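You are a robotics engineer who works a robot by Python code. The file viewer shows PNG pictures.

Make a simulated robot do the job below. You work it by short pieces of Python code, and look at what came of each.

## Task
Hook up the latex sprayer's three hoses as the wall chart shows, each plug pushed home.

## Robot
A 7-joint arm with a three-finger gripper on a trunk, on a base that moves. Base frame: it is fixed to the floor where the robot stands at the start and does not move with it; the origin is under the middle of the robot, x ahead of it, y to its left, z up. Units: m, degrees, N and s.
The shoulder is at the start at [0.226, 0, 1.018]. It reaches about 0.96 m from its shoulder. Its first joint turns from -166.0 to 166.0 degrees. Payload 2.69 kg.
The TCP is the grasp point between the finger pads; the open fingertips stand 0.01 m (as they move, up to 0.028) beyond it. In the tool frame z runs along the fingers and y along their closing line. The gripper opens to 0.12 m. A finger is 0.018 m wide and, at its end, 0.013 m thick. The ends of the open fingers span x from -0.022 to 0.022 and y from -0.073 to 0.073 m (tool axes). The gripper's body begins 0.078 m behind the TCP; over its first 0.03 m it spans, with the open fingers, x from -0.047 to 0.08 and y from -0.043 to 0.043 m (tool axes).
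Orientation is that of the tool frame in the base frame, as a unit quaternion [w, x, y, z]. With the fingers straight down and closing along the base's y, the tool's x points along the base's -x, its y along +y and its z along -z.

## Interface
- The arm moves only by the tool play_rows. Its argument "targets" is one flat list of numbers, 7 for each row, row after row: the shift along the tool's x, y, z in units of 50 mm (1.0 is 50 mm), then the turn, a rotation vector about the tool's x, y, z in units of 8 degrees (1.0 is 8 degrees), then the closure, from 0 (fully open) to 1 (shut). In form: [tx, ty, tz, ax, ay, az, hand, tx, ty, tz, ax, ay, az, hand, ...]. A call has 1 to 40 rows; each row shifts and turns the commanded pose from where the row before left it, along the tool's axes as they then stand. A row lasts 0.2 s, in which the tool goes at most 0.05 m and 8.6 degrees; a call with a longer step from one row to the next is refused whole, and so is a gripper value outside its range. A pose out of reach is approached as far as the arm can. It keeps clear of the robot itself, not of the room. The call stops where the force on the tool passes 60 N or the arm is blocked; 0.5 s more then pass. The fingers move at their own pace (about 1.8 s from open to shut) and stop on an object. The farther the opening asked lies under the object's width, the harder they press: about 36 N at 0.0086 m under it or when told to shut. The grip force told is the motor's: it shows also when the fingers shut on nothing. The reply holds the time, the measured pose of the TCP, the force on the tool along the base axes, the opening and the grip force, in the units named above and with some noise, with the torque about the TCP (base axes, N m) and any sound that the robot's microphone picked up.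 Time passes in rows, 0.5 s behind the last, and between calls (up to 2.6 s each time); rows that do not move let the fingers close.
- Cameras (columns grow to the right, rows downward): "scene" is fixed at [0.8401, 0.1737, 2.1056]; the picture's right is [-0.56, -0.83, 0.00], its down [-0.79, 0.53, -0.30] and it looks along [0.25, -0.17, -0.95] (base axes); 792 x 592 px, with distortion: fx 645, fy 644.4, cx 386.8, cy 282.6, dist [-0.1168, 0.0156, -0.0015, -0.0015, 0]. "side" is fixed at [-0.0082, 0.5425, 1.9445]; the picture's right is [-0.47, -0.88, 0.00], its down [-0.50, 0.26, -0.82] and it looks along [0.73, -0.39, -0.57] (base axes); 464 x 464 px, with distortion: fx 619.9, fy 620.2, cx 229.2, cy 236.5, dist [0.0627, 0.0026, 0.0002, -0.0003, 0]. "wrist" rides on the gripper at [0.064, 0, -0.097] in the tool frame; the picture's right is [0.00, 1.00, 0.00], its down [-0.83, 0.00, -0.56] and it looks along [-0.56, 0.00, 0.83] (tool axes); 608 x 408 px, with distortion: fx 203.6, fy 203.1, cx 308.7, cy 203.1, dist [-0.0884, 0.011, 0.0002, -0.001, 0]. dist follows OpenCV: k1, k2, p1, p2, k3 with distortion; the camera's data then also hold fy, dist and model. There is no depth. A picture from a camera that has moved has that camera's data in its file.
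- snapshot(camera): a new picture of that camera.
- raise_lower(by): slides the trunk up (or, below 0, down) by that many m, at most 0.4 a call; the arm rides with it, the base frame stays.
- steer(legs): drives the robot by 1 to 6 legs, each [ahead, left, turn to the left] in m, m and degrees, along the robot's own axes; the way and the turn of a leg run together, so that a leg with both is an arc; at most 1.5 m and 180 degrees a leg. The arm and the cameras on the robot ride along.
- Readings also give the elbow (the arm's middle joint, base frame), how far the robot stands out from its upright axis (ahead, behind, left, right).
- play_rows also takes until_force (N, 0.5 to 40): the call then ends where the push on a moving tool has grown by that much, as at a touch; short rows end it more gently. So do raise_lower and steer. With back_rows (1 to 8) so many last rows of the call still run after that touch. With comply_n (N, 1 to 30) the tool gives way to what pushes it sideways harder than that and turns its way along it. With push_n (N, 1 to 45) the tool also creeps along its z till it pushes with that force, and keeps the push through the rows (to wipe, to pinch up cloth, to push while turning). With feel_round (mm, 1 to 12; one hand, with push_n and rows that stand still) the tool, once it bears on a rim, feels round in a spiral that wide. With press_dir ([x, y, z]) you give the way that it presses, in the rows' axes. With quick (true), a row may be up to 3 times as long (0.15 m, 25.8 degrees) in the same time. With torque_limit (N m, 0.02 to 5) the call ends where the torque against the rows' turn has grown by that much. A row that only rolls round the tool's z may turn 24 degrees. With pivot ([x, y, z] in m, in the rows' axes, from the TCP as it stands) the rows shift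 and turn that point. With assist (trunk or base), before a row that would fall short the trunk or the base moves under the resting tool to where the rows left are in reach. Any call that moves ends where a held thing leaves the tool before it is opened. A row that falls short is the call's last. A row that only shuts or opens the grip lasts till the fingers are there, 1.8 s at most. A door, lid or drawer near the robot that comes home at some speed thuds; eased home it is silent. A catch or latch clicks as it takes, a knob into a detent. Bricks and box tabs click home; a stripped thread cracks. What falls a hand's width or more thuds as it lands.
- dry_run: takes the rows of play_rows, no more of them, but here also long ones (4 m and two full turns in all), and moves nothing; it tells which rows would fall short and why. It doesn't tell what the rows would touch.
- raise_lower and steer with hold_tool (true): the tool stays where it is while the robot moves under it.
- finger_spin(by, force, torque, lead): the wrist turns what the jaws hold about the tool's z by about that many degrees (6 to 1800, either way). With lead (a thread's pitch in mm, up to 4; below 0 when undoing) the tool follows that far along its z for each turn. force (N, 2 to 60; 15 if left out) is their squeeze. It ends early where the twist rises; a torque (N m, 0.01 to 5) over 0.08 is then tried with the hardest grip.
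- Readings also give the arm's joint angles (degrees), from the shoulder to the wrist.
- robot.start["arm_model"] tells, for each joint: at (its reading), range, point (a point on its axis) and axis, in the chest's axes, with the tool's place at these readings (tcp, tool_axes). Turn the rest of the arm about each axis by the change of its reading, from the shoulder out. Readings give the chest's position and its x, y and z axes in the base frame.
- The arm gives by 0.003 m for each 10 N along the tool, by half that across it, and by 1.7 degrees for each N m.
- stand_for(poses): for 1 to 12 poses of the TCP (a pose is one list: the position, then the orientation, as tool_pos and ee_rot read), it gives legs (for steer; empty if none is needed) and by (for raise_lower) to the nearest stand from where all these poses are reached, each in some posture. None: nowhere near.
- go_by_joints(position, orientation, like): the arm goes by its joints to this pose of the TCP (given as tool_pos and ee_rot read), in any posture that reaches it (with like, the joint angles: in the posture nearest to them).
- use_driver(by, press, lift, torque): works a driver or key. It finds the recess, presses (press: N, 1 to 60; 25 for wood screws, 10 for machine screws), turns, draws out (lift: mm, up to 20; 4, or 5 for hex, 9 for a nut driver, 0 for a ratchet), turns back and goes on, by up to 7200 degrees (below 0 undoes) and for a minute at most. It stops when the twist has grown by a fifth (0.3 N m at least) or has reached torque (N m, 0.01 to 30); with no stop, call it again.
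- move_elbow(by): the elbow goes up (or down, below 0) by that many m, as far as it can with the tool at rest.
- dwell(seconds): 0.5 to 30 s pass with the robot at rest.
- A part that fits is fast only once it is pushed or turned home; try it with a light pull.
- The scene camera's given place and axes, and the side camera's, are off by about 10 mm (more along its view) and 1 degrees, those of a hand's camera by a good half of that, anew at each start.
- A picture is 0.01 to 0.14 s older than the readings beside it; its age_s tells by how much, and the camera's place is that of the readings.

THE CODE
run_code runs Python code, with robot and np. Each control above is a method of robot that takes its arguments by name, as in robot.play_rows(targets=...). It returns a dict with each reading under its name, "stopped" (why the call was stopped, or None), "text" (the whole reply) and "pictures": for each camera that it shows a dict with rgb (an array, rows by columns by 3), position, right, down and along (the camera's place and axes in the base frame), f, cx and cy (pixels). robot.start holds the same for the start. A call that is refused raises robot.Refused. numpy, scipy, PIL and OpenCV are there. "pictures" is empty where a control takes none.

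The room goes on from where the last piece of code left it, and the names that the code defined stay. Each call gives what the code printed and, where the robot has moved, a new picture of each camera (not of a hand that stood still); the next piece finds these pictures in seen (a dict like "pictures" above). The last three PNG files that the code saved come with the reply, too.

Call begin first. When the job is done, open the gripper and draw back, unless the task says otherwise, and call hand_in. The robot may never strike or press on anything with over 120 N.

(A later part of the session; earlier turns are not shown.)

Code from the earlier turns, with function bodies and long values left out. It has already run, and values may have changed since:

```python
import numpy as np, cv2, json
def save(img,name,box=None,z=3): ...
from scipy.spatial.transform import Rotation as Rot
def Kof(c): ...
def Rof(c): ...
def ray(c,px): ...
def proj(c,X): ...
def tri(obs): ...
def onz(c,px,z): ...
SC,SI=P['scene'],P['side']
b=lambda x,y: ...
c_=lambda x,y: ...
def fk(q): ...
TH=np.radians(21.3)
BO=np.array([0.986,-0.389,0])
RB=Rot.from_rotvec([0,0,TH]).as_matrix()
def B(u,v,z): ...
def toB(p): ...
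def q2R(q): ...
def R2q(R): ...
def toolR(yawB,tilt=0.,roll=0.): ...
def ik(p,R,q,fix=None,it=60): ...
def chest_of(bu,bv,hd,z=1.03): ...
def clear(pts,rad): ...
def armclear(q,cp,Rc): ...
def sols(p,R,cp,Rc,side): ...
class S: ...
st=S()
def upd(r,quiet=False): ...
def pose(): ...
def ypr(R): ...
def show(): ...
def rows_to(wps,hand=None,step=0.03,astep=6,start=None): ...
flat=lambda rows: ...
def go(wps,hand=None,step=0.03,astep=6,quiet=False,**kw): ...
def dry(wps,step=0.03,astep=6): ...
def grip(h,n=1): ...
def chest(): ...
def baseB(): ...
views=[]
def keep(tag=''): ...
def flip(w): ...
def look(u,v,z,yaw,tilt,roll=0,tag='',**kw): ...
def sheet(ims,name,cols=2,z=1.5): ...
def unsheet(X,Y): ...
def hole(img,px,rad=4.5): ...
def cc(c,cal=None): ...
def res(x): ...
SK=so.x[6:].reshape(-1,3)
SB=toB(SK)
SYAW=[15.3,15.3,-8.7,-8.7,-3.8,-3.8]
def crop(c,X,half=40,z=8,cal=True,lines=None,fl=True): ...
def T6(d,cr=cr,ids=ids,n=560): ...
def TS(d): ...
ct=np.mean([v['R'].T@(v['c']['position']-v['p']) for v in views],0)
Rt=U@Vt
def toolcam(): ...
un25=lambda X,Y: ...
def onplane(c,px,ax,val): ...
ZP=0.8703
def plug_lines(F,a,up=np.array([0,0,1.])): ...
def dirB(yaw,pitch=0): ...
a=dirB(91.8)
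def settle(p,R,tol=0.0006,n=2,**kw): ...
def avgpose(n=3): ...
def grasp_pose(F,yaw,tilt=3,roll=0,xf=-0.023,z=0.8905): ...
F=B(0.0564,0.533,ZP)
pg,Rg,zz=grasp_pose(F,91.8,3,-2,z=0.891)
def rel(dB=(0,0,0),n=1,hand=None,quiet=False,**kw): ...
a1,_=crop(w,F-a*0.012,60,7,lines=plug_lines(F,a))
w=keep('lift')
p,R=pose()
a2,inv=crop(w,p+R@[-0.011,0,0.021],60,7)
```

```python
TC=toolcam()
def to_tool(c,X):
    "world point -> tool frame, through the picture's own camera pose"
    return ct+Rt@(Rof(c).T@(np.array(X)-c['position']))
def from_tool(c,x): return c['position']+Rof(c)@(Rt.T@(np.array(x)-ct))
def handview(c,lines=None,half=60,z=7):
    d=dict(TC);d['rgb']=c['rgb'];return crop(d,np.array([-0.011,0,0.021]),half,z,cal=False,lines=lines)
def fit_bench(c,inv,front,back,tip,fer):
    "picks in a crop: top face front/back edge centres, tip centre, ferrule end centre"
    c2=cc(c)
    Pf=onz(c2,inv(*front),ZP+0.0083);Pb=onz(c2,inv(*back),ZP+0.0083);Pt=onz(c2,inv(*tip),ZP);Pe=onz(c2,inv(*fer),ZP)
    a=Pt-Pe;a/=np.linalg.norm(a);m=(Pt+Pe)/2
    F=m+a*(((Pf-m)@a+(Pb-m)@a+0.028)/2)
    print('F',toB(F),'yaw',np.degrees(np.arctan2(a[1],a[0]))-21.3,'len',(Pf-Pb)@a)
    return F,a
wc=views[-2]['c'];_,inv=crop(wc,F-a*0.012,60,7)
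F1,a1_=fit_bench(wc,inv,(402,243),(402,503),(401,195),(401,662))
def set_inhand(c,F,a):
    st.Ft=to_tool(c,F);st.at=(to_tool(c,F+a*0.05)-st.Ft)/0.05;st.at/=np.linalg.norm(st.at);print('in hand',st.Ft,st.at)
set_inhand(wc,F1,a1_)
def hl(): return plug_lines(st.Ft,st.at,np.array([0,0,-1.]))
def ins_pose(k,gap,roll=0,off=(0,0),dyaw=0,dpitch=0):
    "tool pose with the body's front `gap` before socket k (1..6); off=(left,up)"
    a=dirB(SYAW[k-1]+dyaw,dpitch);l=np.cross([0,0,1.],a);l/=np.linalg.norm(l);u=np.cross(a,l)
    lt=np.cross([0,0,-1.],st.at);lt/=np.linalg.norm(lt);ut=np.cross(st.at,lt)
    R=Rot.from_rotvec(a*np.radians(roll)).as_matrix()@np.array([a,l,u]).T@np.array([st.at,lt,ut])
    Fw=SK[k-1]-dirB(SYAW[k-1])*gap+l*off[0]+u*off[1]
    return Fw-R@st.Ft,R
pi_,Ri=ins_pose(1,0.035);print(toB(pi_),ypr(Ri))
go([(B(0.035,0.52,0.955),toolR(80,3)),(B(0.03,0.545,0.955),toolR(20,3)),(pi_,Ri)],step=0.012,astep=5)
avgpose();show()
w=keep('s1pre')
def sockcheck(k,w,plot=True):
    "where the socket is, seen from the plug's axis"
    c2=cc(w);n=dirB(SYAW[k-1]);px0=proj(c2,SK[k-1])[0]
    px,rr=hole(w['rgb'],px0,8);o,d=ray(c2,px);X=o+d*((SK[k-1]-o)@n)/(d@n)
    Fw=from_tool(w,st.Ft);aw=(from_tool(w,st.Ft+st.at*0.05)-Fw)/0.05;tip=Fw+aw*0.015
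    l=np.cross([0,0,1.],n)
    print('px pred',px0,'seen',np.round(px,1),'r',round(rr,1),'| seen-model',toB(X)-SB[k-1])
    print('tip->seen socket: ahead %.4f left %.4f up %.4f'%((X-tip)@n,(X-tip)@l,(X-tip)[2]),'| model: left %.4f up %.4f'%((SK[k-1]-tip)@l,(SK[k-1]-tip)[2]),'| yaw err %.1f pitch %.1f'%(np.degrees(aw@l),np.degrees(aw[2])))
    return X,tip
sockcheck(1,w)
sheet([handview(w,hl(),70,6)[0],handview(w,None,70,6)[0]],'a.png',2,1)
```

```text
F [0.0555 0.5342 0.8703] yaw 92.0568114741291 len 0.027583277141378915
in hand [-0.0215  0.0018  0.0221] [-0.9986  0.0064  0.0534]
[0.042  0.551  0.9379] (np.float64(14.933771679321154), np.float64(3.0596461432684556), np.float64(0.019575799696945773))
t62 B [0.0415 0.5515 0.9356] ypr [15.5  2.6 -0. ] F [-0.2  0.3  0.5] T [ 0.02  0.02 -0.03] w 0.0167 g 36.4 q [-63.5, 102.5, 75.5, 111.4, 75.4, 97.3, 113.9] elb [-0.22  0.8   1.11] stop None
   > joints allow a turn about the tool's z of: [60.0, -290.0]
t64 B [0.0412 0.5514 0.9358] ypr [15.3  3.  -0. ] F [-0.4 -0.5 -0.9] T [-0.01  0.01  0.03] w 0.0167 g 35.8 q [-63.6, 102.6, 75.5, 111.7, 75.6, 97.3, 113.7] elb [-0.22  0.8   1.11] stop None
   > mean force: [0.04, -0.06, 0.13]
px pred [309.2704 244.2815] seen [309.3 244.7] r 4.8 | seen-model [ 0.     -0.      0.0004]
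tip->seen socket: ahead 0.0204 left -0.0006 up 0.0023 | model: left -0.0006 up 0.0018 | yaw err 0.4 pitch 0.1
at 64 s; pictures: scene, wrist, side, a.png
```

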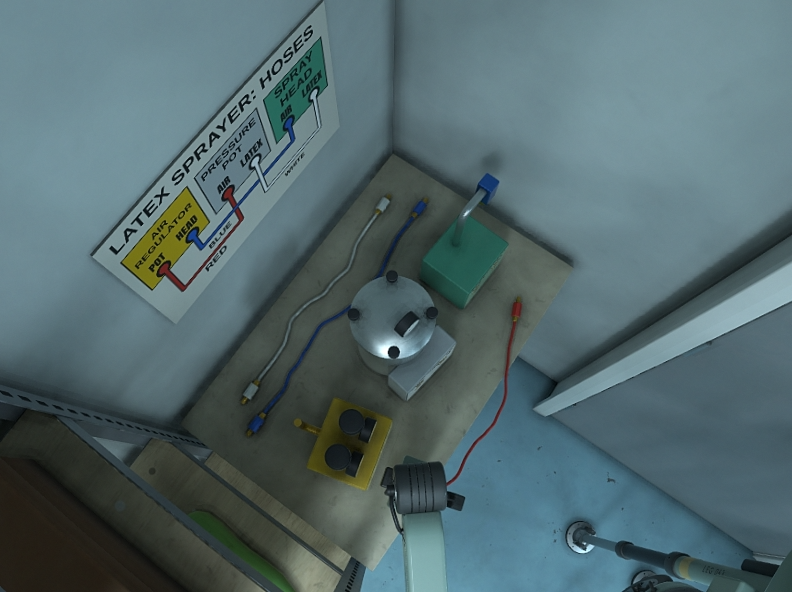

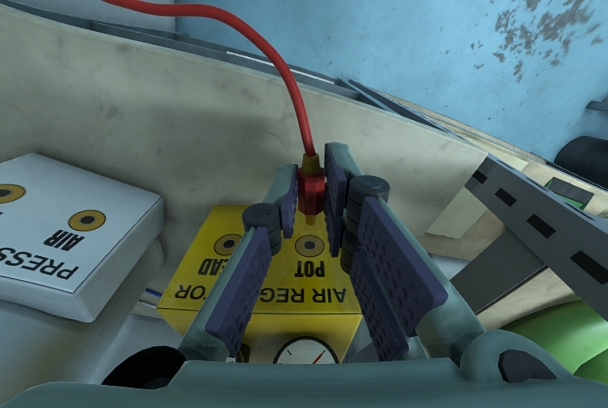

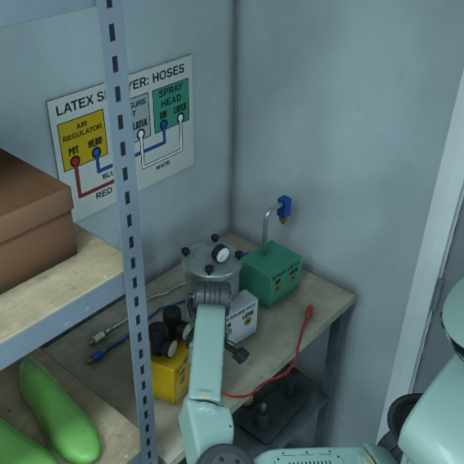

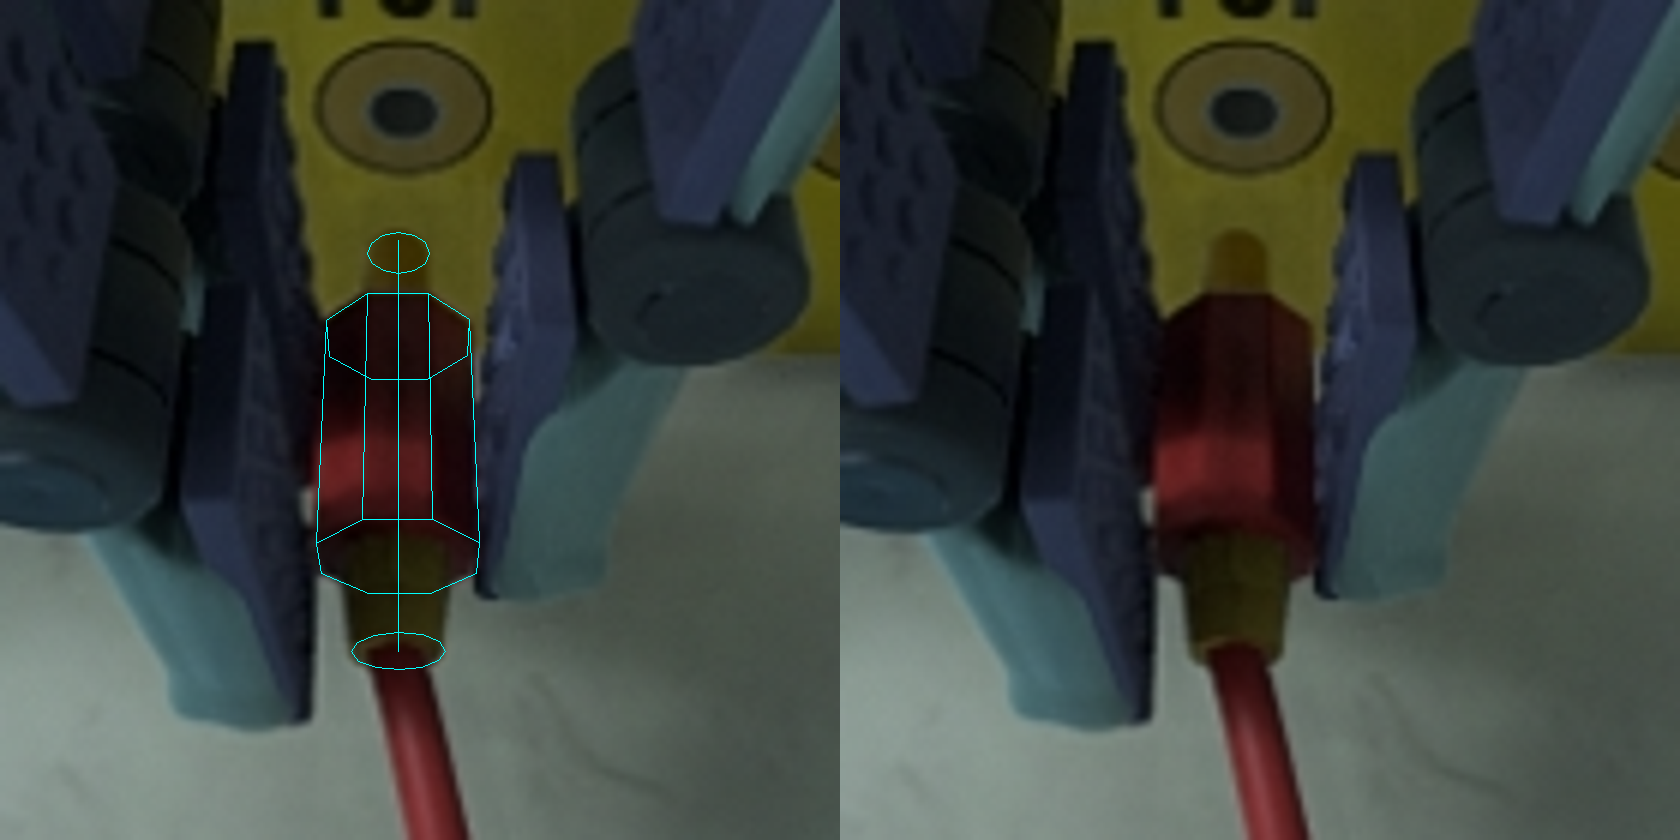

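```python
def relk(k,ahead=0,left=0,up=0,n=1,**kw):
    y=np.radians(SYAW[k-1]);return rel((ahead*np.cos(y)-left*np.sin(y),ahead*np.sin(y)+left*np.cos(y),up),n,**kw)
def state(k,sec=1.0):
    r=upd(robot.dwell(seconds=sec),True);p,R=pose();n=dirB(SYAW[k-1]);l=np.cross([0,0,1.],n)
    f=np.array(r.get('mean force',r['force']));d=p+R@st.Ft-SK[k-1]
    print('gap %.4f left %.4f up %.4f | force along %.1f left %.1f up %.1f | w %.4f'%(-d@n,d@l,d[2],f@n,f@l,f[2],r['gripper_width']))
    return -d@n,np.array([f@n,f@l,f[2]])
relk(1,0.016,-0.0005,0.0021,4)
state(1);w=keep('s1near');sockcheck(1,w);i1=handview(w,None,70,6)[0]
sheet([i1],'a.png',1,1)
```

```text
t65 B [0.0554 0.5539 0.9396] ypr [15.3  3.   0.1] F [0.2 0.  0. ] T [0.03 0.02 0.02] w 0.0167 g 35.8 q [-62.1, 102.7, 76.1, 108.7, 76.2, 97.5, 115.4] elb [-0.21  0.8   1.11] stop None
   > joints allow a turn about the tool's z of: [50.0, -290.0]
gap 0.0212 left -0.0005 up 0.0016 | force along 0.2 left -0.3 up -0.3 | w 0.0167
px pred [310.9381 227.8673] seen [311.  229.5] r 4.8 | seen-model [-0.      0.      0.0018]
tip->seen socket: ahead 0.0047 left 0.0006 up 0.0015 | model: left 0.0006 up -0.0003 | yaw err 0.4 pitch -0.0
at 66 s; pictures: scene, wrist, side, a.png
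```

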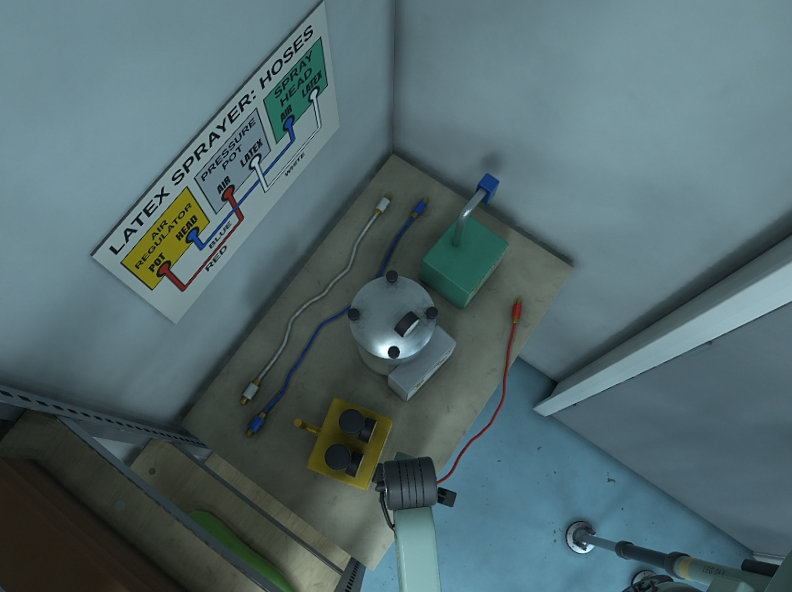

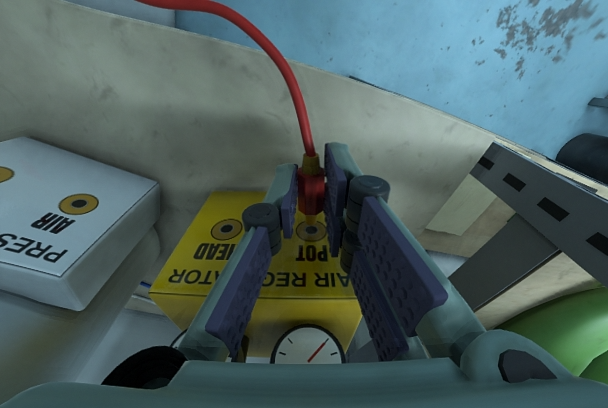

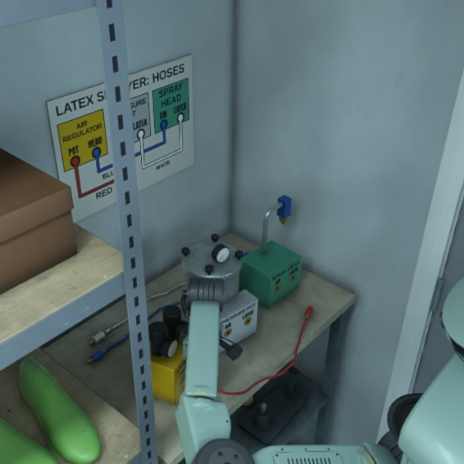

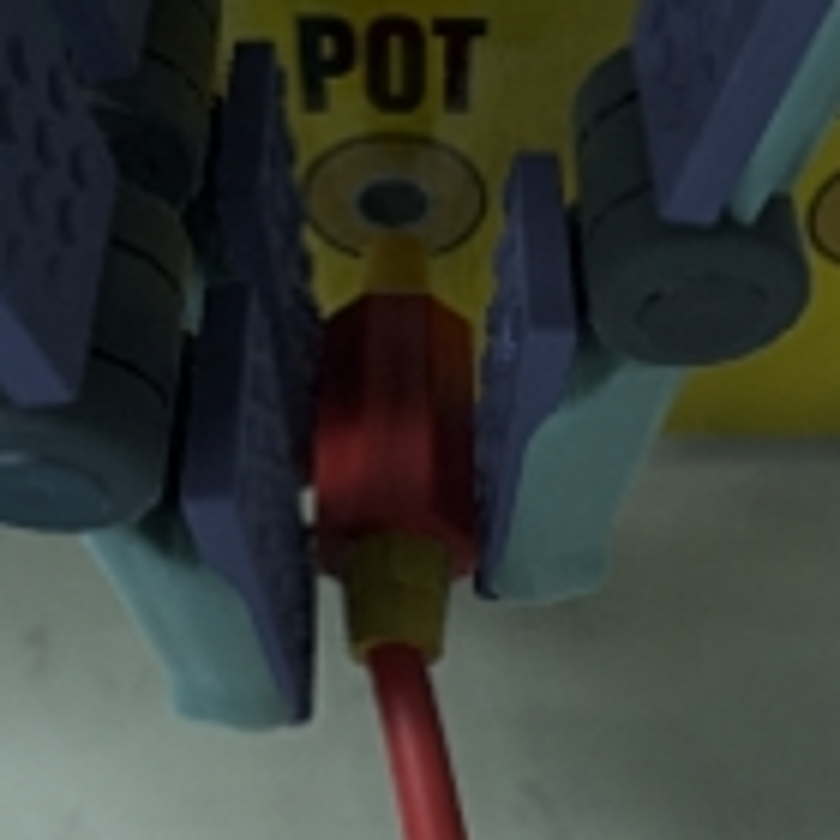

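```python
relk(1,0,0.0005,0.0003,1,quiet=True)
r=relk(1,0.022,0,0,22,until_force=6)
state(1);state(1);w=keep('s1in');sheet([handview(w,None,70,6)[0]],'a.png',1,1)
```

```text
t71 B [0.0725 0.5579 0.9366] ypr [15.2  2.7  0.1] F [ 0.6  0.4 -0.2] T [ 0.01 -0.03 -0.02] w 0.0167 g 36.0 q [-60.6, 102.5, 77.1, 105.0, 76.9, 97.7, 117.7] elb [-0.2   0.79  1.11] stop stopped in row 20: the force on the tool changed by as much as was asked; the commanded pose now lies on the row's line, as far along as the tool got
   > joints allow a turn about the tool's z of: [50.0, -290.0]
   > stopped in row 20: the force on the tool changed by as much as was asked; the commanded pose now lies on the row's line, as far along as the tool got
gap 0.0040 left -0.0012 up -0.0014 | force along 0.0 left -0.1 up -1.8 | w 0.0167
gap 0.0040 left -0.0012 up -0.0014 | force along -0.4 left -0.2 up -2.4 | w 0.0167
at 73 s; pictures: scene, wrist, side, a.png
```

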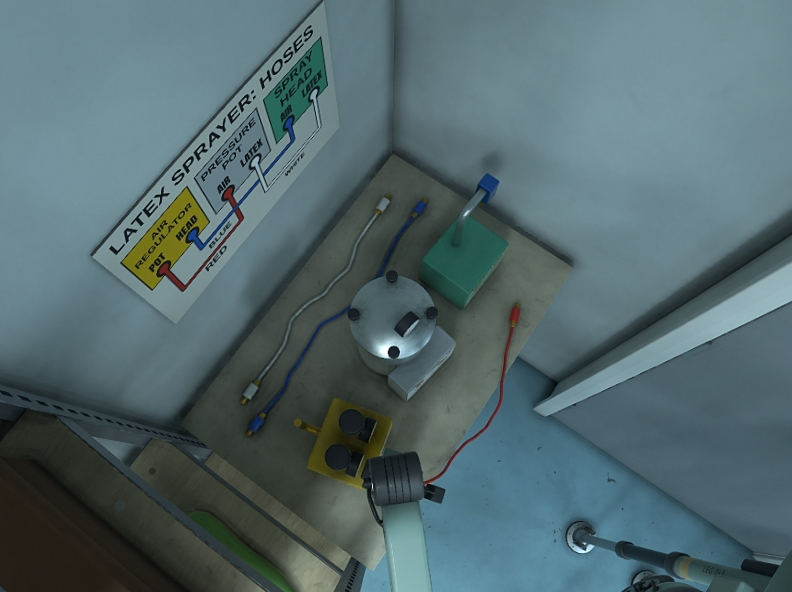

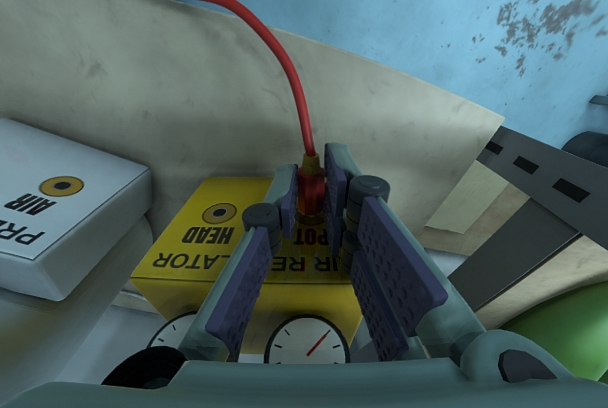

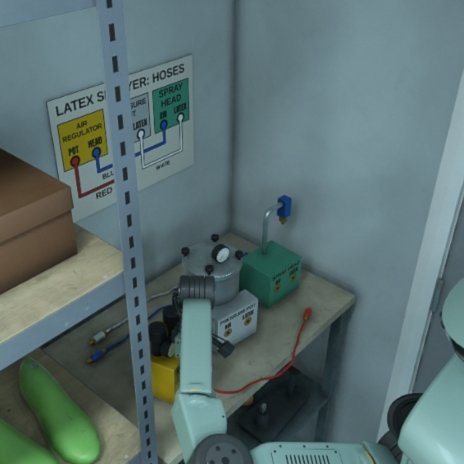

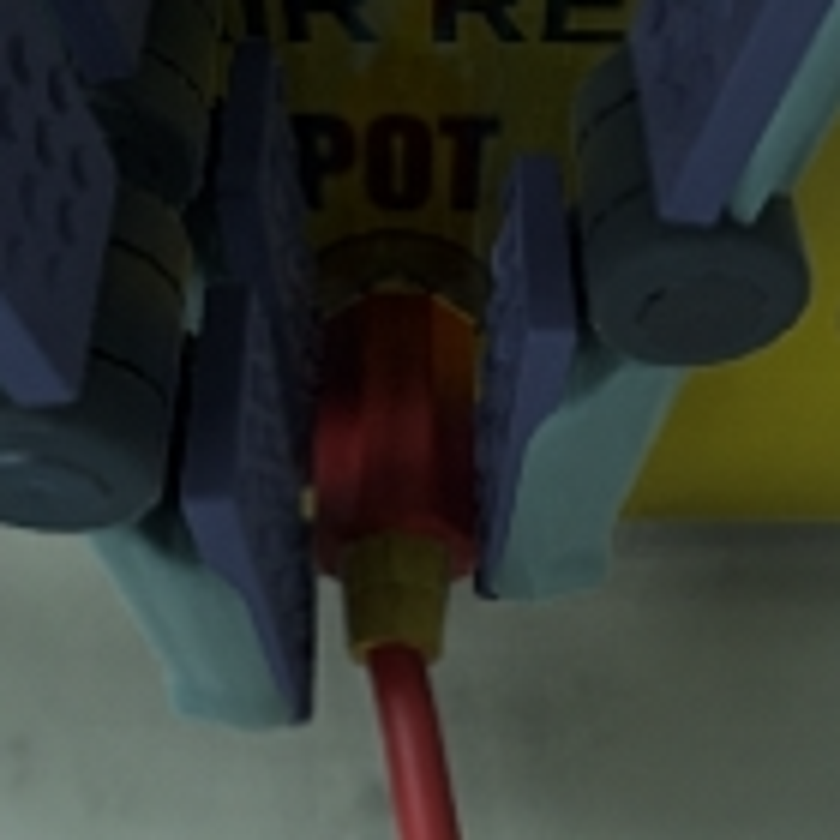

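```python
relk(1,0,0,-0.0005,1,quiet=True);state(1)
r=relk(1,0.010,0,0,20,until_force=25)
state(1);w=keep('s1home');sheet([handview(w,None,70,6)[0]],'a.png',1,1)
```

```text
gap 0.0040 left -0.0012 up -0.0014 | force along -0.1 left 0.1 up -2.5 | w 0.0167
t78 B [0.0774 0.5598 0.938 ] ypr [15.1  2.3 -0. ] F [-13.8  -4.3  -1.4] T [-0.1   0.31  0.02] w 0.0167 g 35.7 q [-59.9, 102.4, 77.4, 103.3, 76.7, 98.0, 118.9] elb [-0.2   0.79  1.11] stop None
   > joints allow a turn about the tool's z of: [50.0, -300.0]
   > heard: snap
gap -0.0012 left -0.0008 up -0.0002 | force along -14.2 left -0.4 up -1.0 | w 0.0167
at 80 s; pictures: scene, wrist, side, a.png
```

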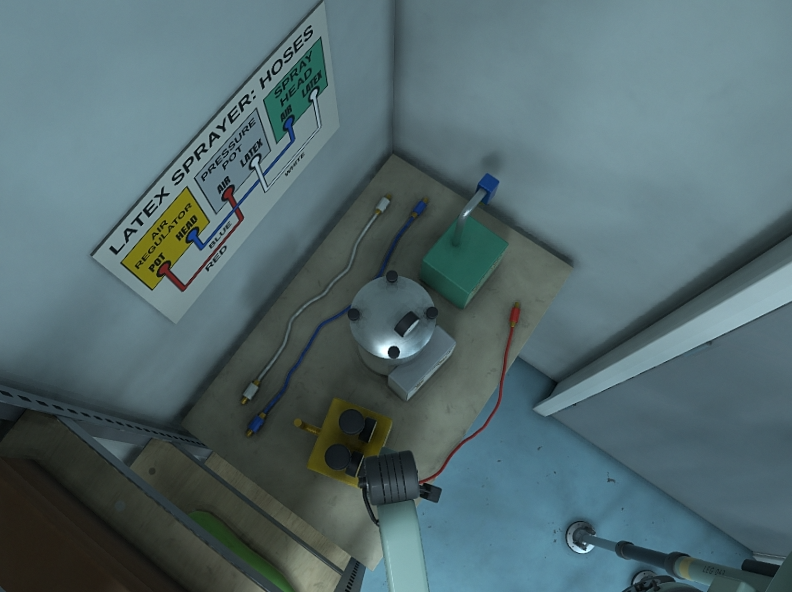

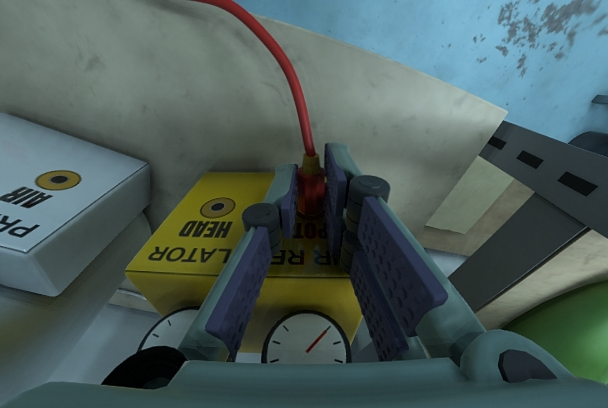

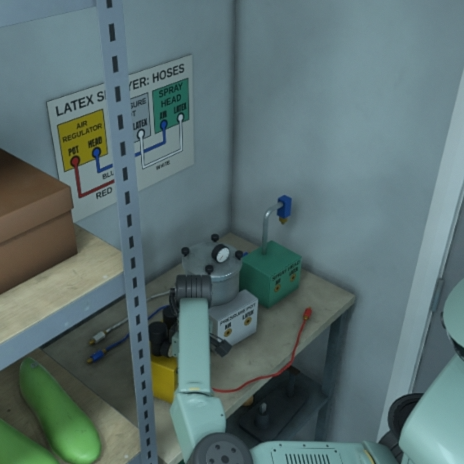

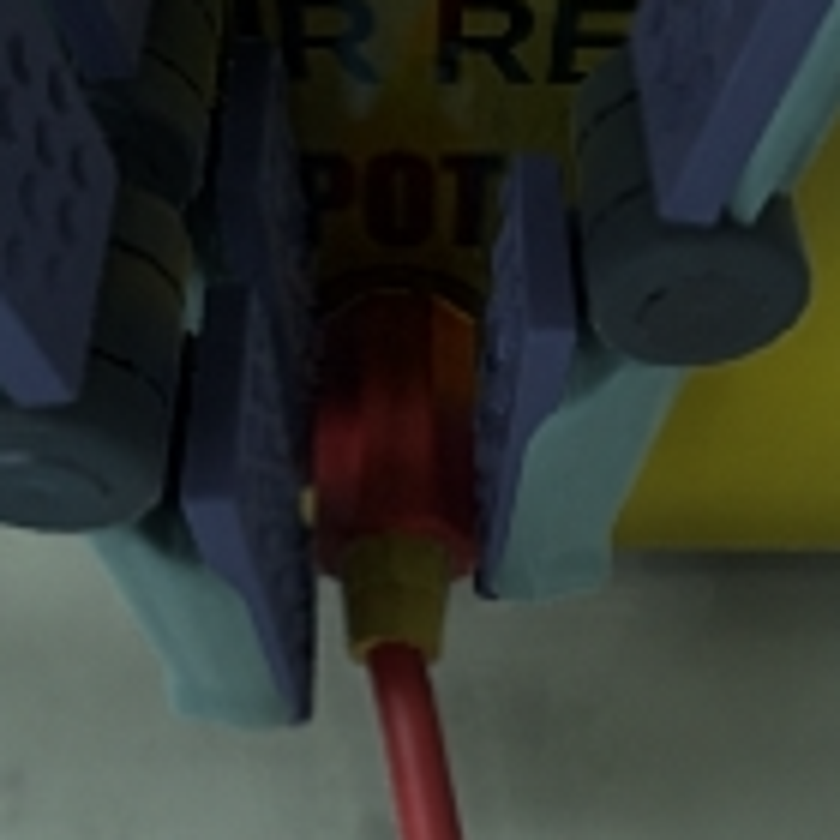

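```python
def tug(k,lim=3.5):
    for i in range(9):
        relk(k,-0.0008,0,0,1,quiet=True)
        if 'heard' in st.r['text']: show()
        g,f=state(k,0.5)
        if f[0]>lim or g>0.003: break
    return g,f
g,f=tug(1)
```

```text
gap -0.0012 left -0.0009 up -0.0003 | force along -10.5 left -2.6 up -3.0 | w 0.0167
gap -0.0012 left -0.0008 up -0.0002 | force along -7.5 left -1.7 up -2.7 | w 0.0167
gap -0.0011 left -0.0008 up -0.0003 | force along -5.2 left -1.1 up -2.9 | w 0.0167
gap -0.0011 left -0.0008 up -0.0003 | force along -5.2 left -1.1 up -2.9 | w 0.0167
gap -0.0013 left -0.0008 up -0.0003 | force along -2.6 left -0.5 up -2.7 | w 0.0167
gap -0.0011 left -0.0008 up -0.0004 | force along 0.2 left -1.7 up -0.4 | w 0.0167
gap -0.0012 left -0.0009 up -0.0004 | force along -0.5 left -0.7 up -2.5 | w 0.0167
gap -0.0011 left -0.0009 up -0.0003 | force along 2.8 left -1.3 up -0.8 | w 0.0167
gap -0.0007 left -0.0004 up -0.0011 | force along 2.8 left -2.0 up -0.9 | w 0.0167
at 87 s; pictures: scene, wrist, side
```

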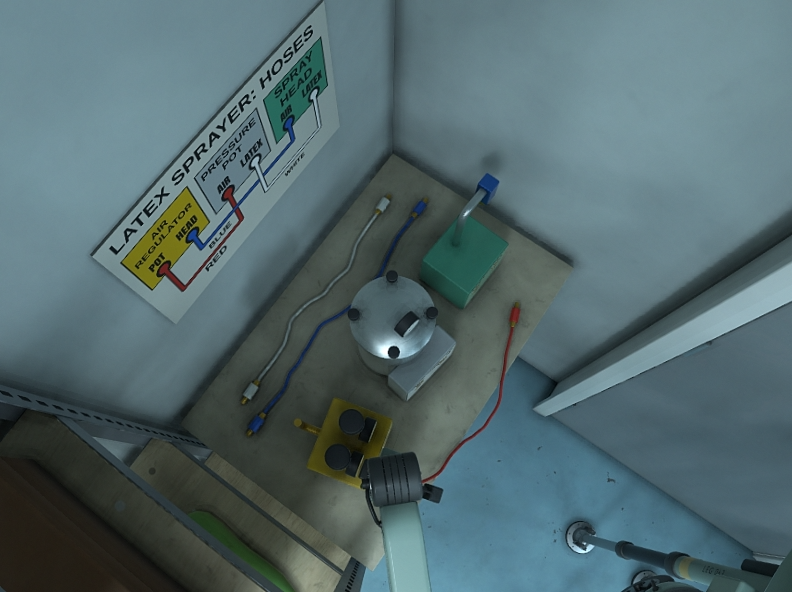

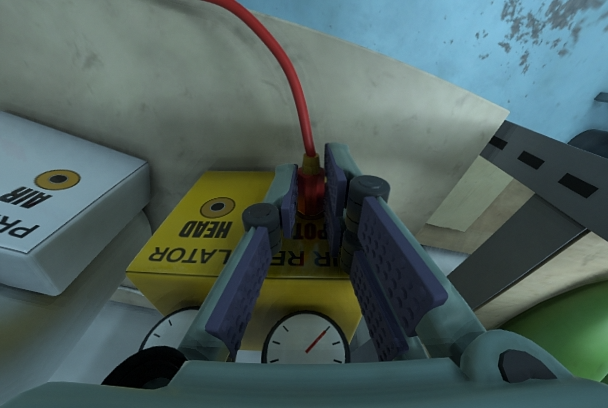

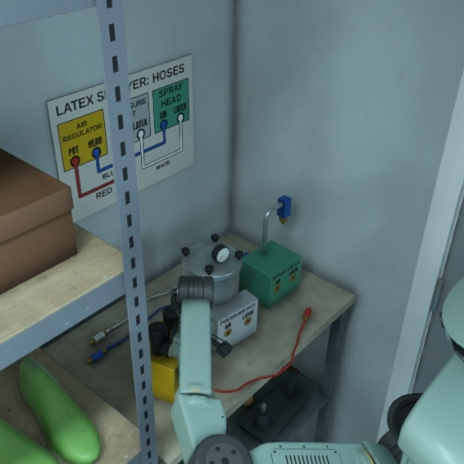

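```python
def release(k,h=0.7):
    grip(h,2)
    relk(k,-0.006,0,0,2,quiet=True);relk(k,-0.012,0,0.045,5)
relk(1,0.003,0,0,3,quiet=True);state(1)
release(1)
w=keep('s1done')
def snap(c): return robot.snapshot(camera=c)['pictures'][c]
sc=snap('scene');save(sc['rgb'],'b.png',(380,270,580,520),4)
a1,_=crop(w,SK[0]-dirB(15.3)*0.015,60,7,lines=plug_lines(SK[0],dirB(15.3)));a2,_=crop(w,SK[0]-dirB(15.3)*0.015,60,7)
sheet([a1,a2],'a.png',2,1)
print(toB(onz(sc,(517,303),ZP)),toB(onz(sc,(513,329),ZP)))
print('scene bias check',toB(onz(SC,b(712,975),ZP)))
```

```text
gap -0.0008 left -0.0004 up -0.0010 | force along -3.8 left 1.1 up -2.1 | w 0.0167
t90 B [0.0768 0.56   0.937 ] ypr [15.4  2.7  0.1] F [-0.4  0.6  0.1] T [0. 0. 0.] w 0.0354 g 0.0 q [-60.2, 102.5, 77.3, 104.0, 77.1, 97.7, 118.3] elb [-0.2   0.79  1.11] stop None
   > mean force: [0.05, -0.54, -0.08]
   > joints allow a turn about the tool's z of: [50.0, -290.0]
t92 B [0.062  0.5563 0.9815] ypr [15.3  2.9  0. ] F [0.3 0.5 0.7] T [-0.01  0.03 -0.04] w 0.0354 g 0.0 q [-61.0, 105.7, 72.6, 104.0, 72.6, 101.0, 117.3] elb [-0.21  0.79  1.13] stop None
   > joints allow a turn about the tool's z of: [50.0, -290.0]
[0.0569 0.139  0.8703] [0.0353 0.1892 0.8703]
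scene bias check [0.0591 0.5238 0.8703]
at 92 s; pictures: scene, wrist, side, b.png, a.png
```

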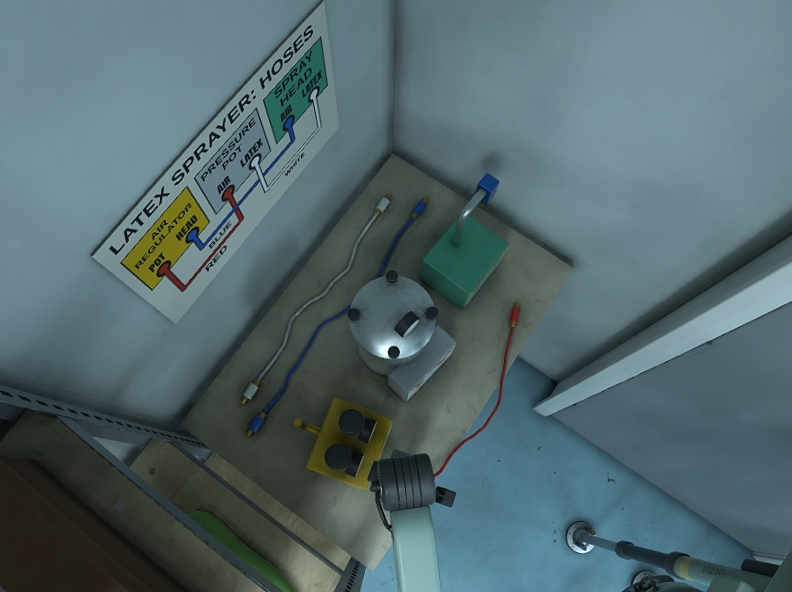

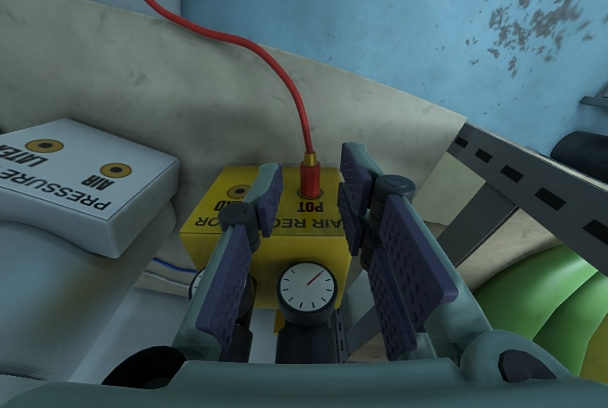

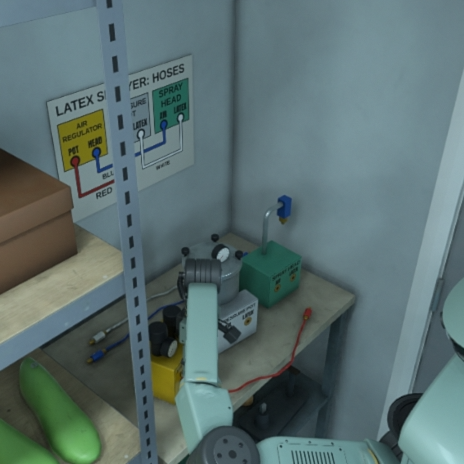

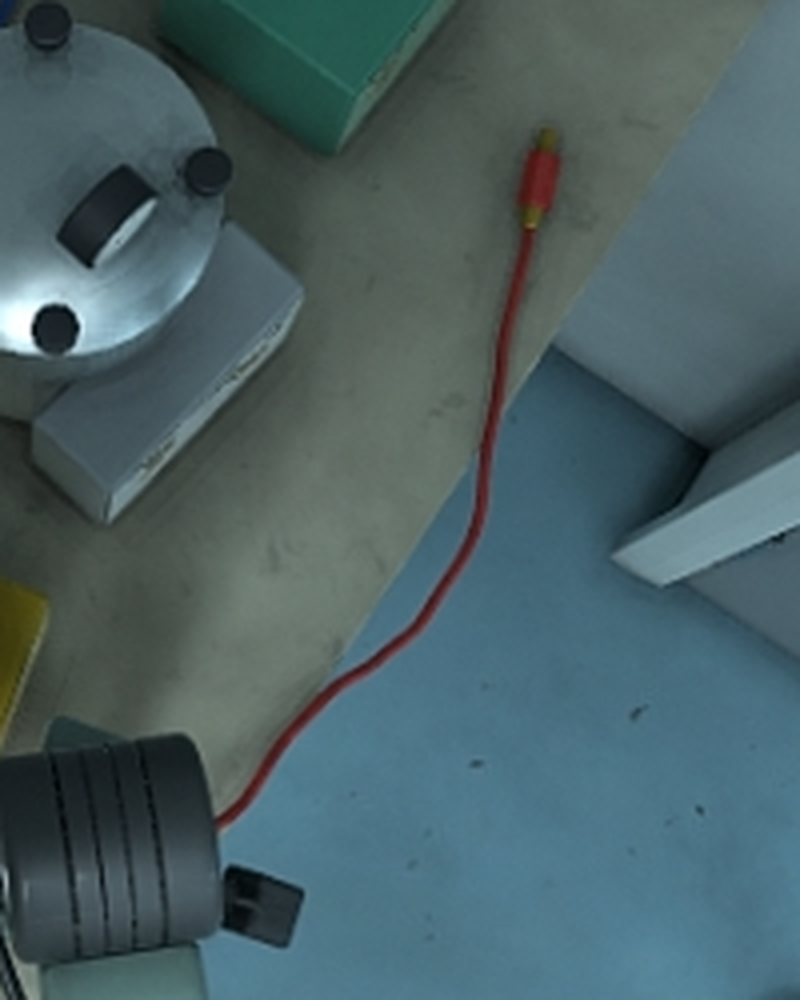

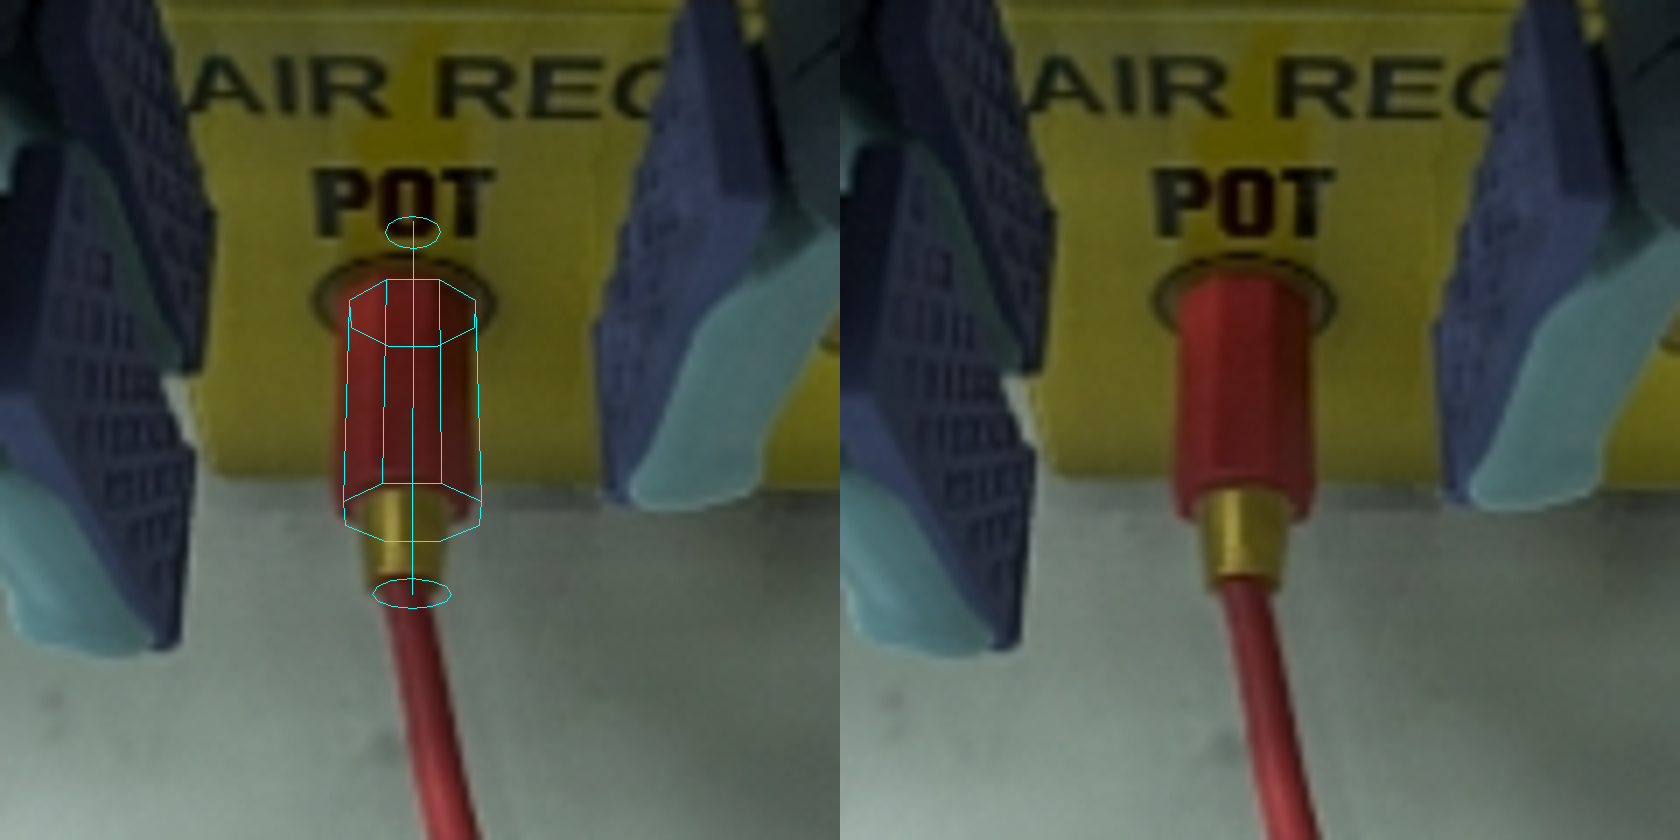

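```python
cp,Rc=chest()
def tryik(p,R,cp,Rc,side=1):
    for o in sols(p,R,cp,Rc,side): print('  ',np.round(o[0]),round(o[1]),o[2],np.round(o[3],2))
F=B(0.048,0.150,ZP)
pg,Rg,zz=grasp_pose(F,-67,3,0)
tryik(pg,Rg,cp,Rc)
print('hover');tryik(pg+[0,0,0.05],Rg,cp,Rc)
wp=[(B(0.02,0.50,1.0),toolR(5,3)),(B(0.02,0.25,0.99),toolR(-40,3)),(pg+[0,0,0.05],Rg)]
dry(wp+[(pg,Rg)])
```

```text
[ -6.  84.  68.  91.  97. 109. 165.] 6 (0.06, 'head') [-0.05  0.51  0.99]
   [ -9.  91.  76.  91.  89. 101. 164.] 8 (0.06, 'head') [-0.05  0.53  1.04]
   [-10.  99.  84.  91.  81.  93. 165.] 7 (0.06, 'head') [-0.05  0.53  1.08]
   [-10. 108.  92.  91.  73.  85. 167.] 5 (0.06, 'head') [-0.06  0.53  1.13]
   [-10. 115. 100.  91.  65.  78. 170.] 2 (0.06, 'head') [-0.08  0.53  1.17]
hover
   [ -6.  91.  68.  88.  91. 109. 165.] 6 (0.079, 'pot') [-0.04  0.51  1.04]
   [ -8.  99.  76.  88.  82. 101. 165.] 7 (0.082, 'pot') [-0.05  0.52  1.08]
   [-10. 106.  84.  88.  74.  93. 167.] 5 (0.084, 'head') [-0.06  0.53  1.13]
   [-10. 114.  92.  88.  66.  86. 170.] 2 (0.084, 'head') [-0.08  0.53  1.17]
every row is in reach
at 92 s; pictures: scene, wrist, side
```

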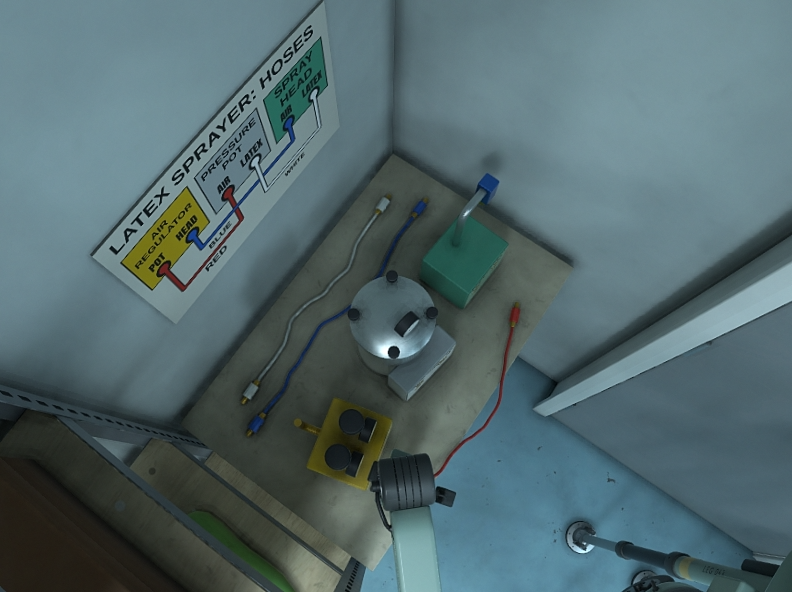

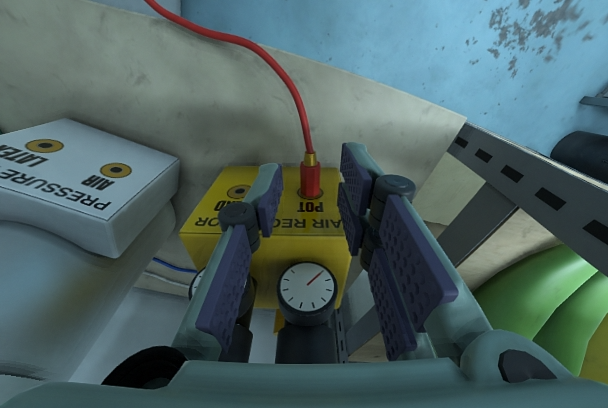

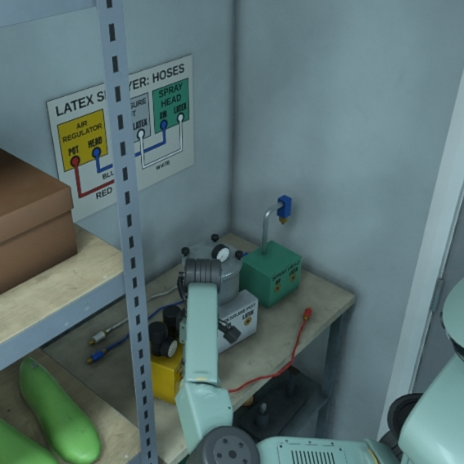

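```python
wp=[(B(0.02,0.50,1.0),toolR(5,3)),(B(0.02,0.25,0.99),toolR(-40,3)),(pg+[0,0,0.04],Rg)]
go(wp);avgpose(2);show()
w=keep('red2');a=dirB(-67)
a1,inv=crop(w,F-a*0.012,50,8,lines=plug_lines(F,a));a2,_=crop(w,F-a*0.012,50,8)
sheet([a2,a1],'a.png',2,1)
```

```text
t96 B [0.0379 0.172  0.9311] ypr [-67.2   3.2   0.1] F [ 0.1 -0.  -0.2] T [-0.04 -0.02  0.02] w 0.0354 g 0.0 q [-9.6, 101.5, 80.3, 88.9, 79.4, 96.7, 165.7] elb [-0.05  0.53  1.1 ] stop None
   > joints allow a turn about the tool's z of: [0.0, -340.0]
t97 B [0.0379 0.1721 0.9313] ypr [-67.1   3.2   0.1] F [-0.1 -0.2 -0.1] T [-0.02  0.01  0.  ] w 0.0354 g 0.2 q [-9.6, 101.5, 80.2, 89.0, 79.4, 96.7, 165.6] elb [-0.05  0.53  1.1 ] stop None
   > mean force: [0.15, 0.04, 0.03]
at 97 s; pictures: scene, wrist, side, a.png
```

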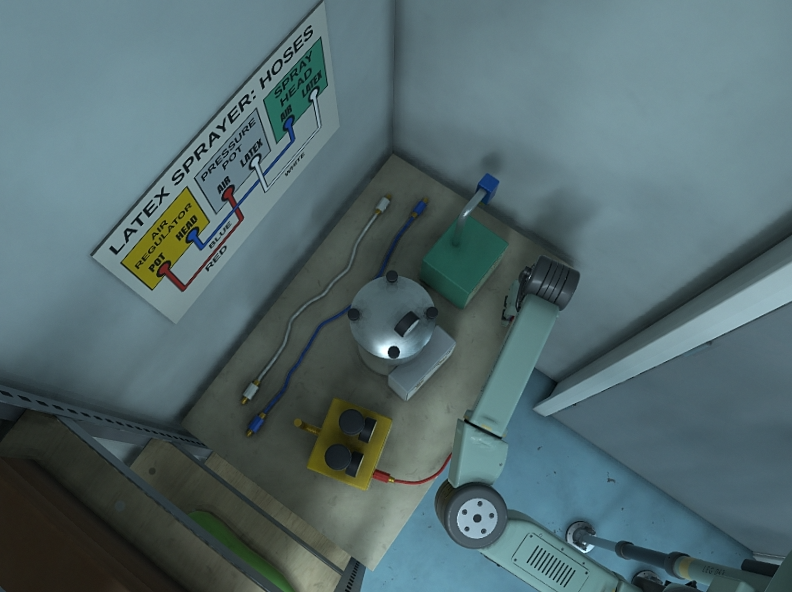

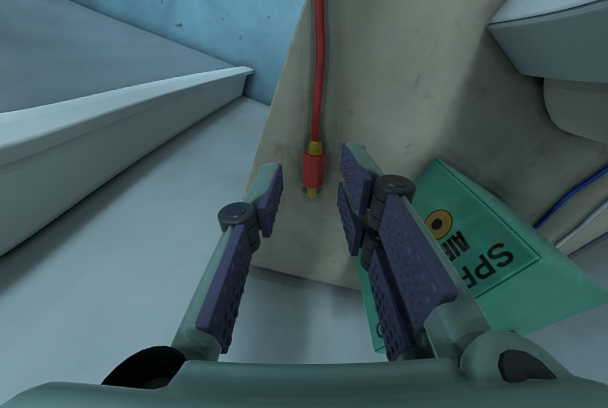

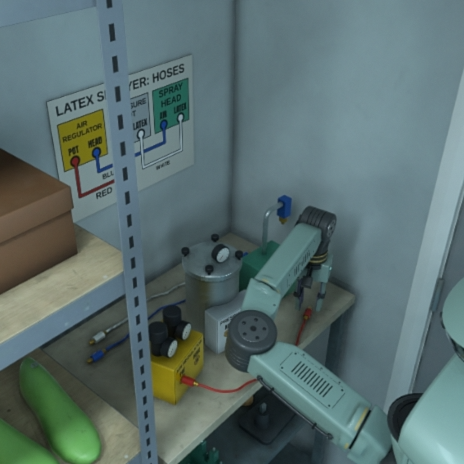

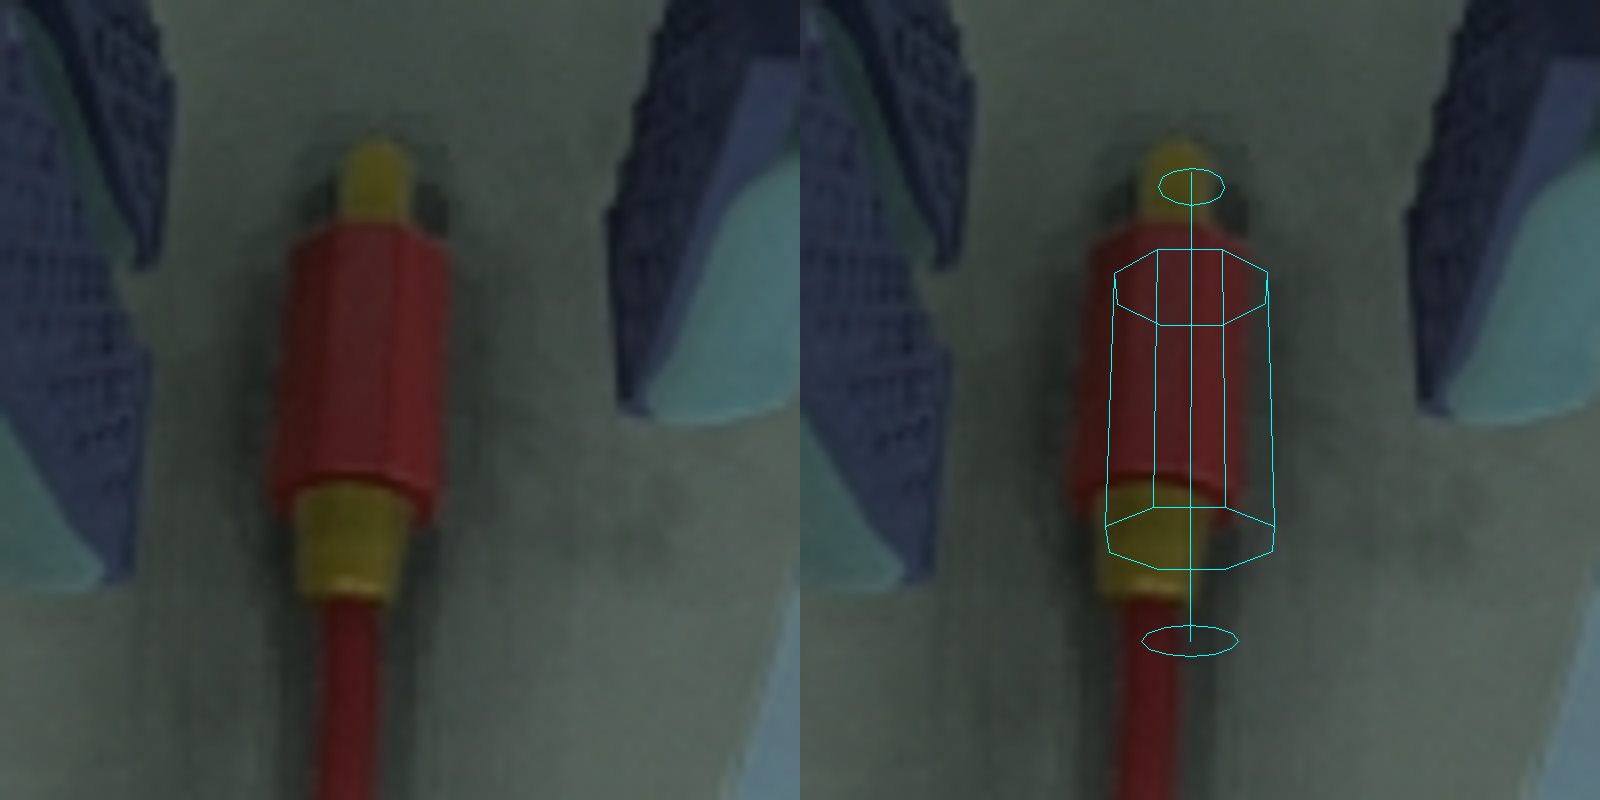

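```python
def yawof(a): return np.degrees(np.arctan2(a[1],a[0]))-21.3
def grasp_pose(F,yaw,tilt=3,roll=0,xf=-0.0235,z=0.8905):
    R=toolR(yaw,tilt,roll)
    zz=(F[2]-z-R[2,0]*xf-R[2,1]*0.0018)/R[2,2]
    return F-R@np.array([xf,0.0018,zz]),R,zz
def descend(F,a,tilt=3,roll=0,z=0.8905,dyaw=0,hand=0.72):
    pg,Rg,zz=grasp_pose(F,yawof(a)+dyaw,tilt,roll,z=z)
    go([(pg+[0,0,0.022],Rg)],step=0.008,hand=hand,quiet=True)
    avgpose(2)
    r=go([(pg,Rg)],step=0.003,until_force=4)
    avgpose(2);w=keep('pre');print('F in tool',to_tool(w,F))
    return w
F,a=fit_bench(w,inv,(370,220),(355,470),(377,158),(348,602))
w=descend(F,a,dyaw=1.5)
a1,inv=crop(w,F-a*0.012,60,7,lines=plug_lines(F,a));sheet([a1],'a.png',1,1)
```

```text
F [0.0513 0.1477 0.8703] yaw -69.66479541620174 len 0.027801510777102814
t101 B [0.0404 0.1686 0.8924] ypr [-68.5   2.7   0.2] F [ 0.1 -0.1  0.9] T [-0.03  0.01  0.02] w 0.0339 g 0.1 q [-9.3, 98.6, 83.2, 89.8, 82.0, 94.2, 166.7] elb [-0.05  0.53  1.08] stop None
   > joints allow a turn about the tool's z of: [0.0, -340.0]
F in tool [-0.0219  0.004   0.0227]
at 102 s; pictures: scene, wrist, side, a.png
```

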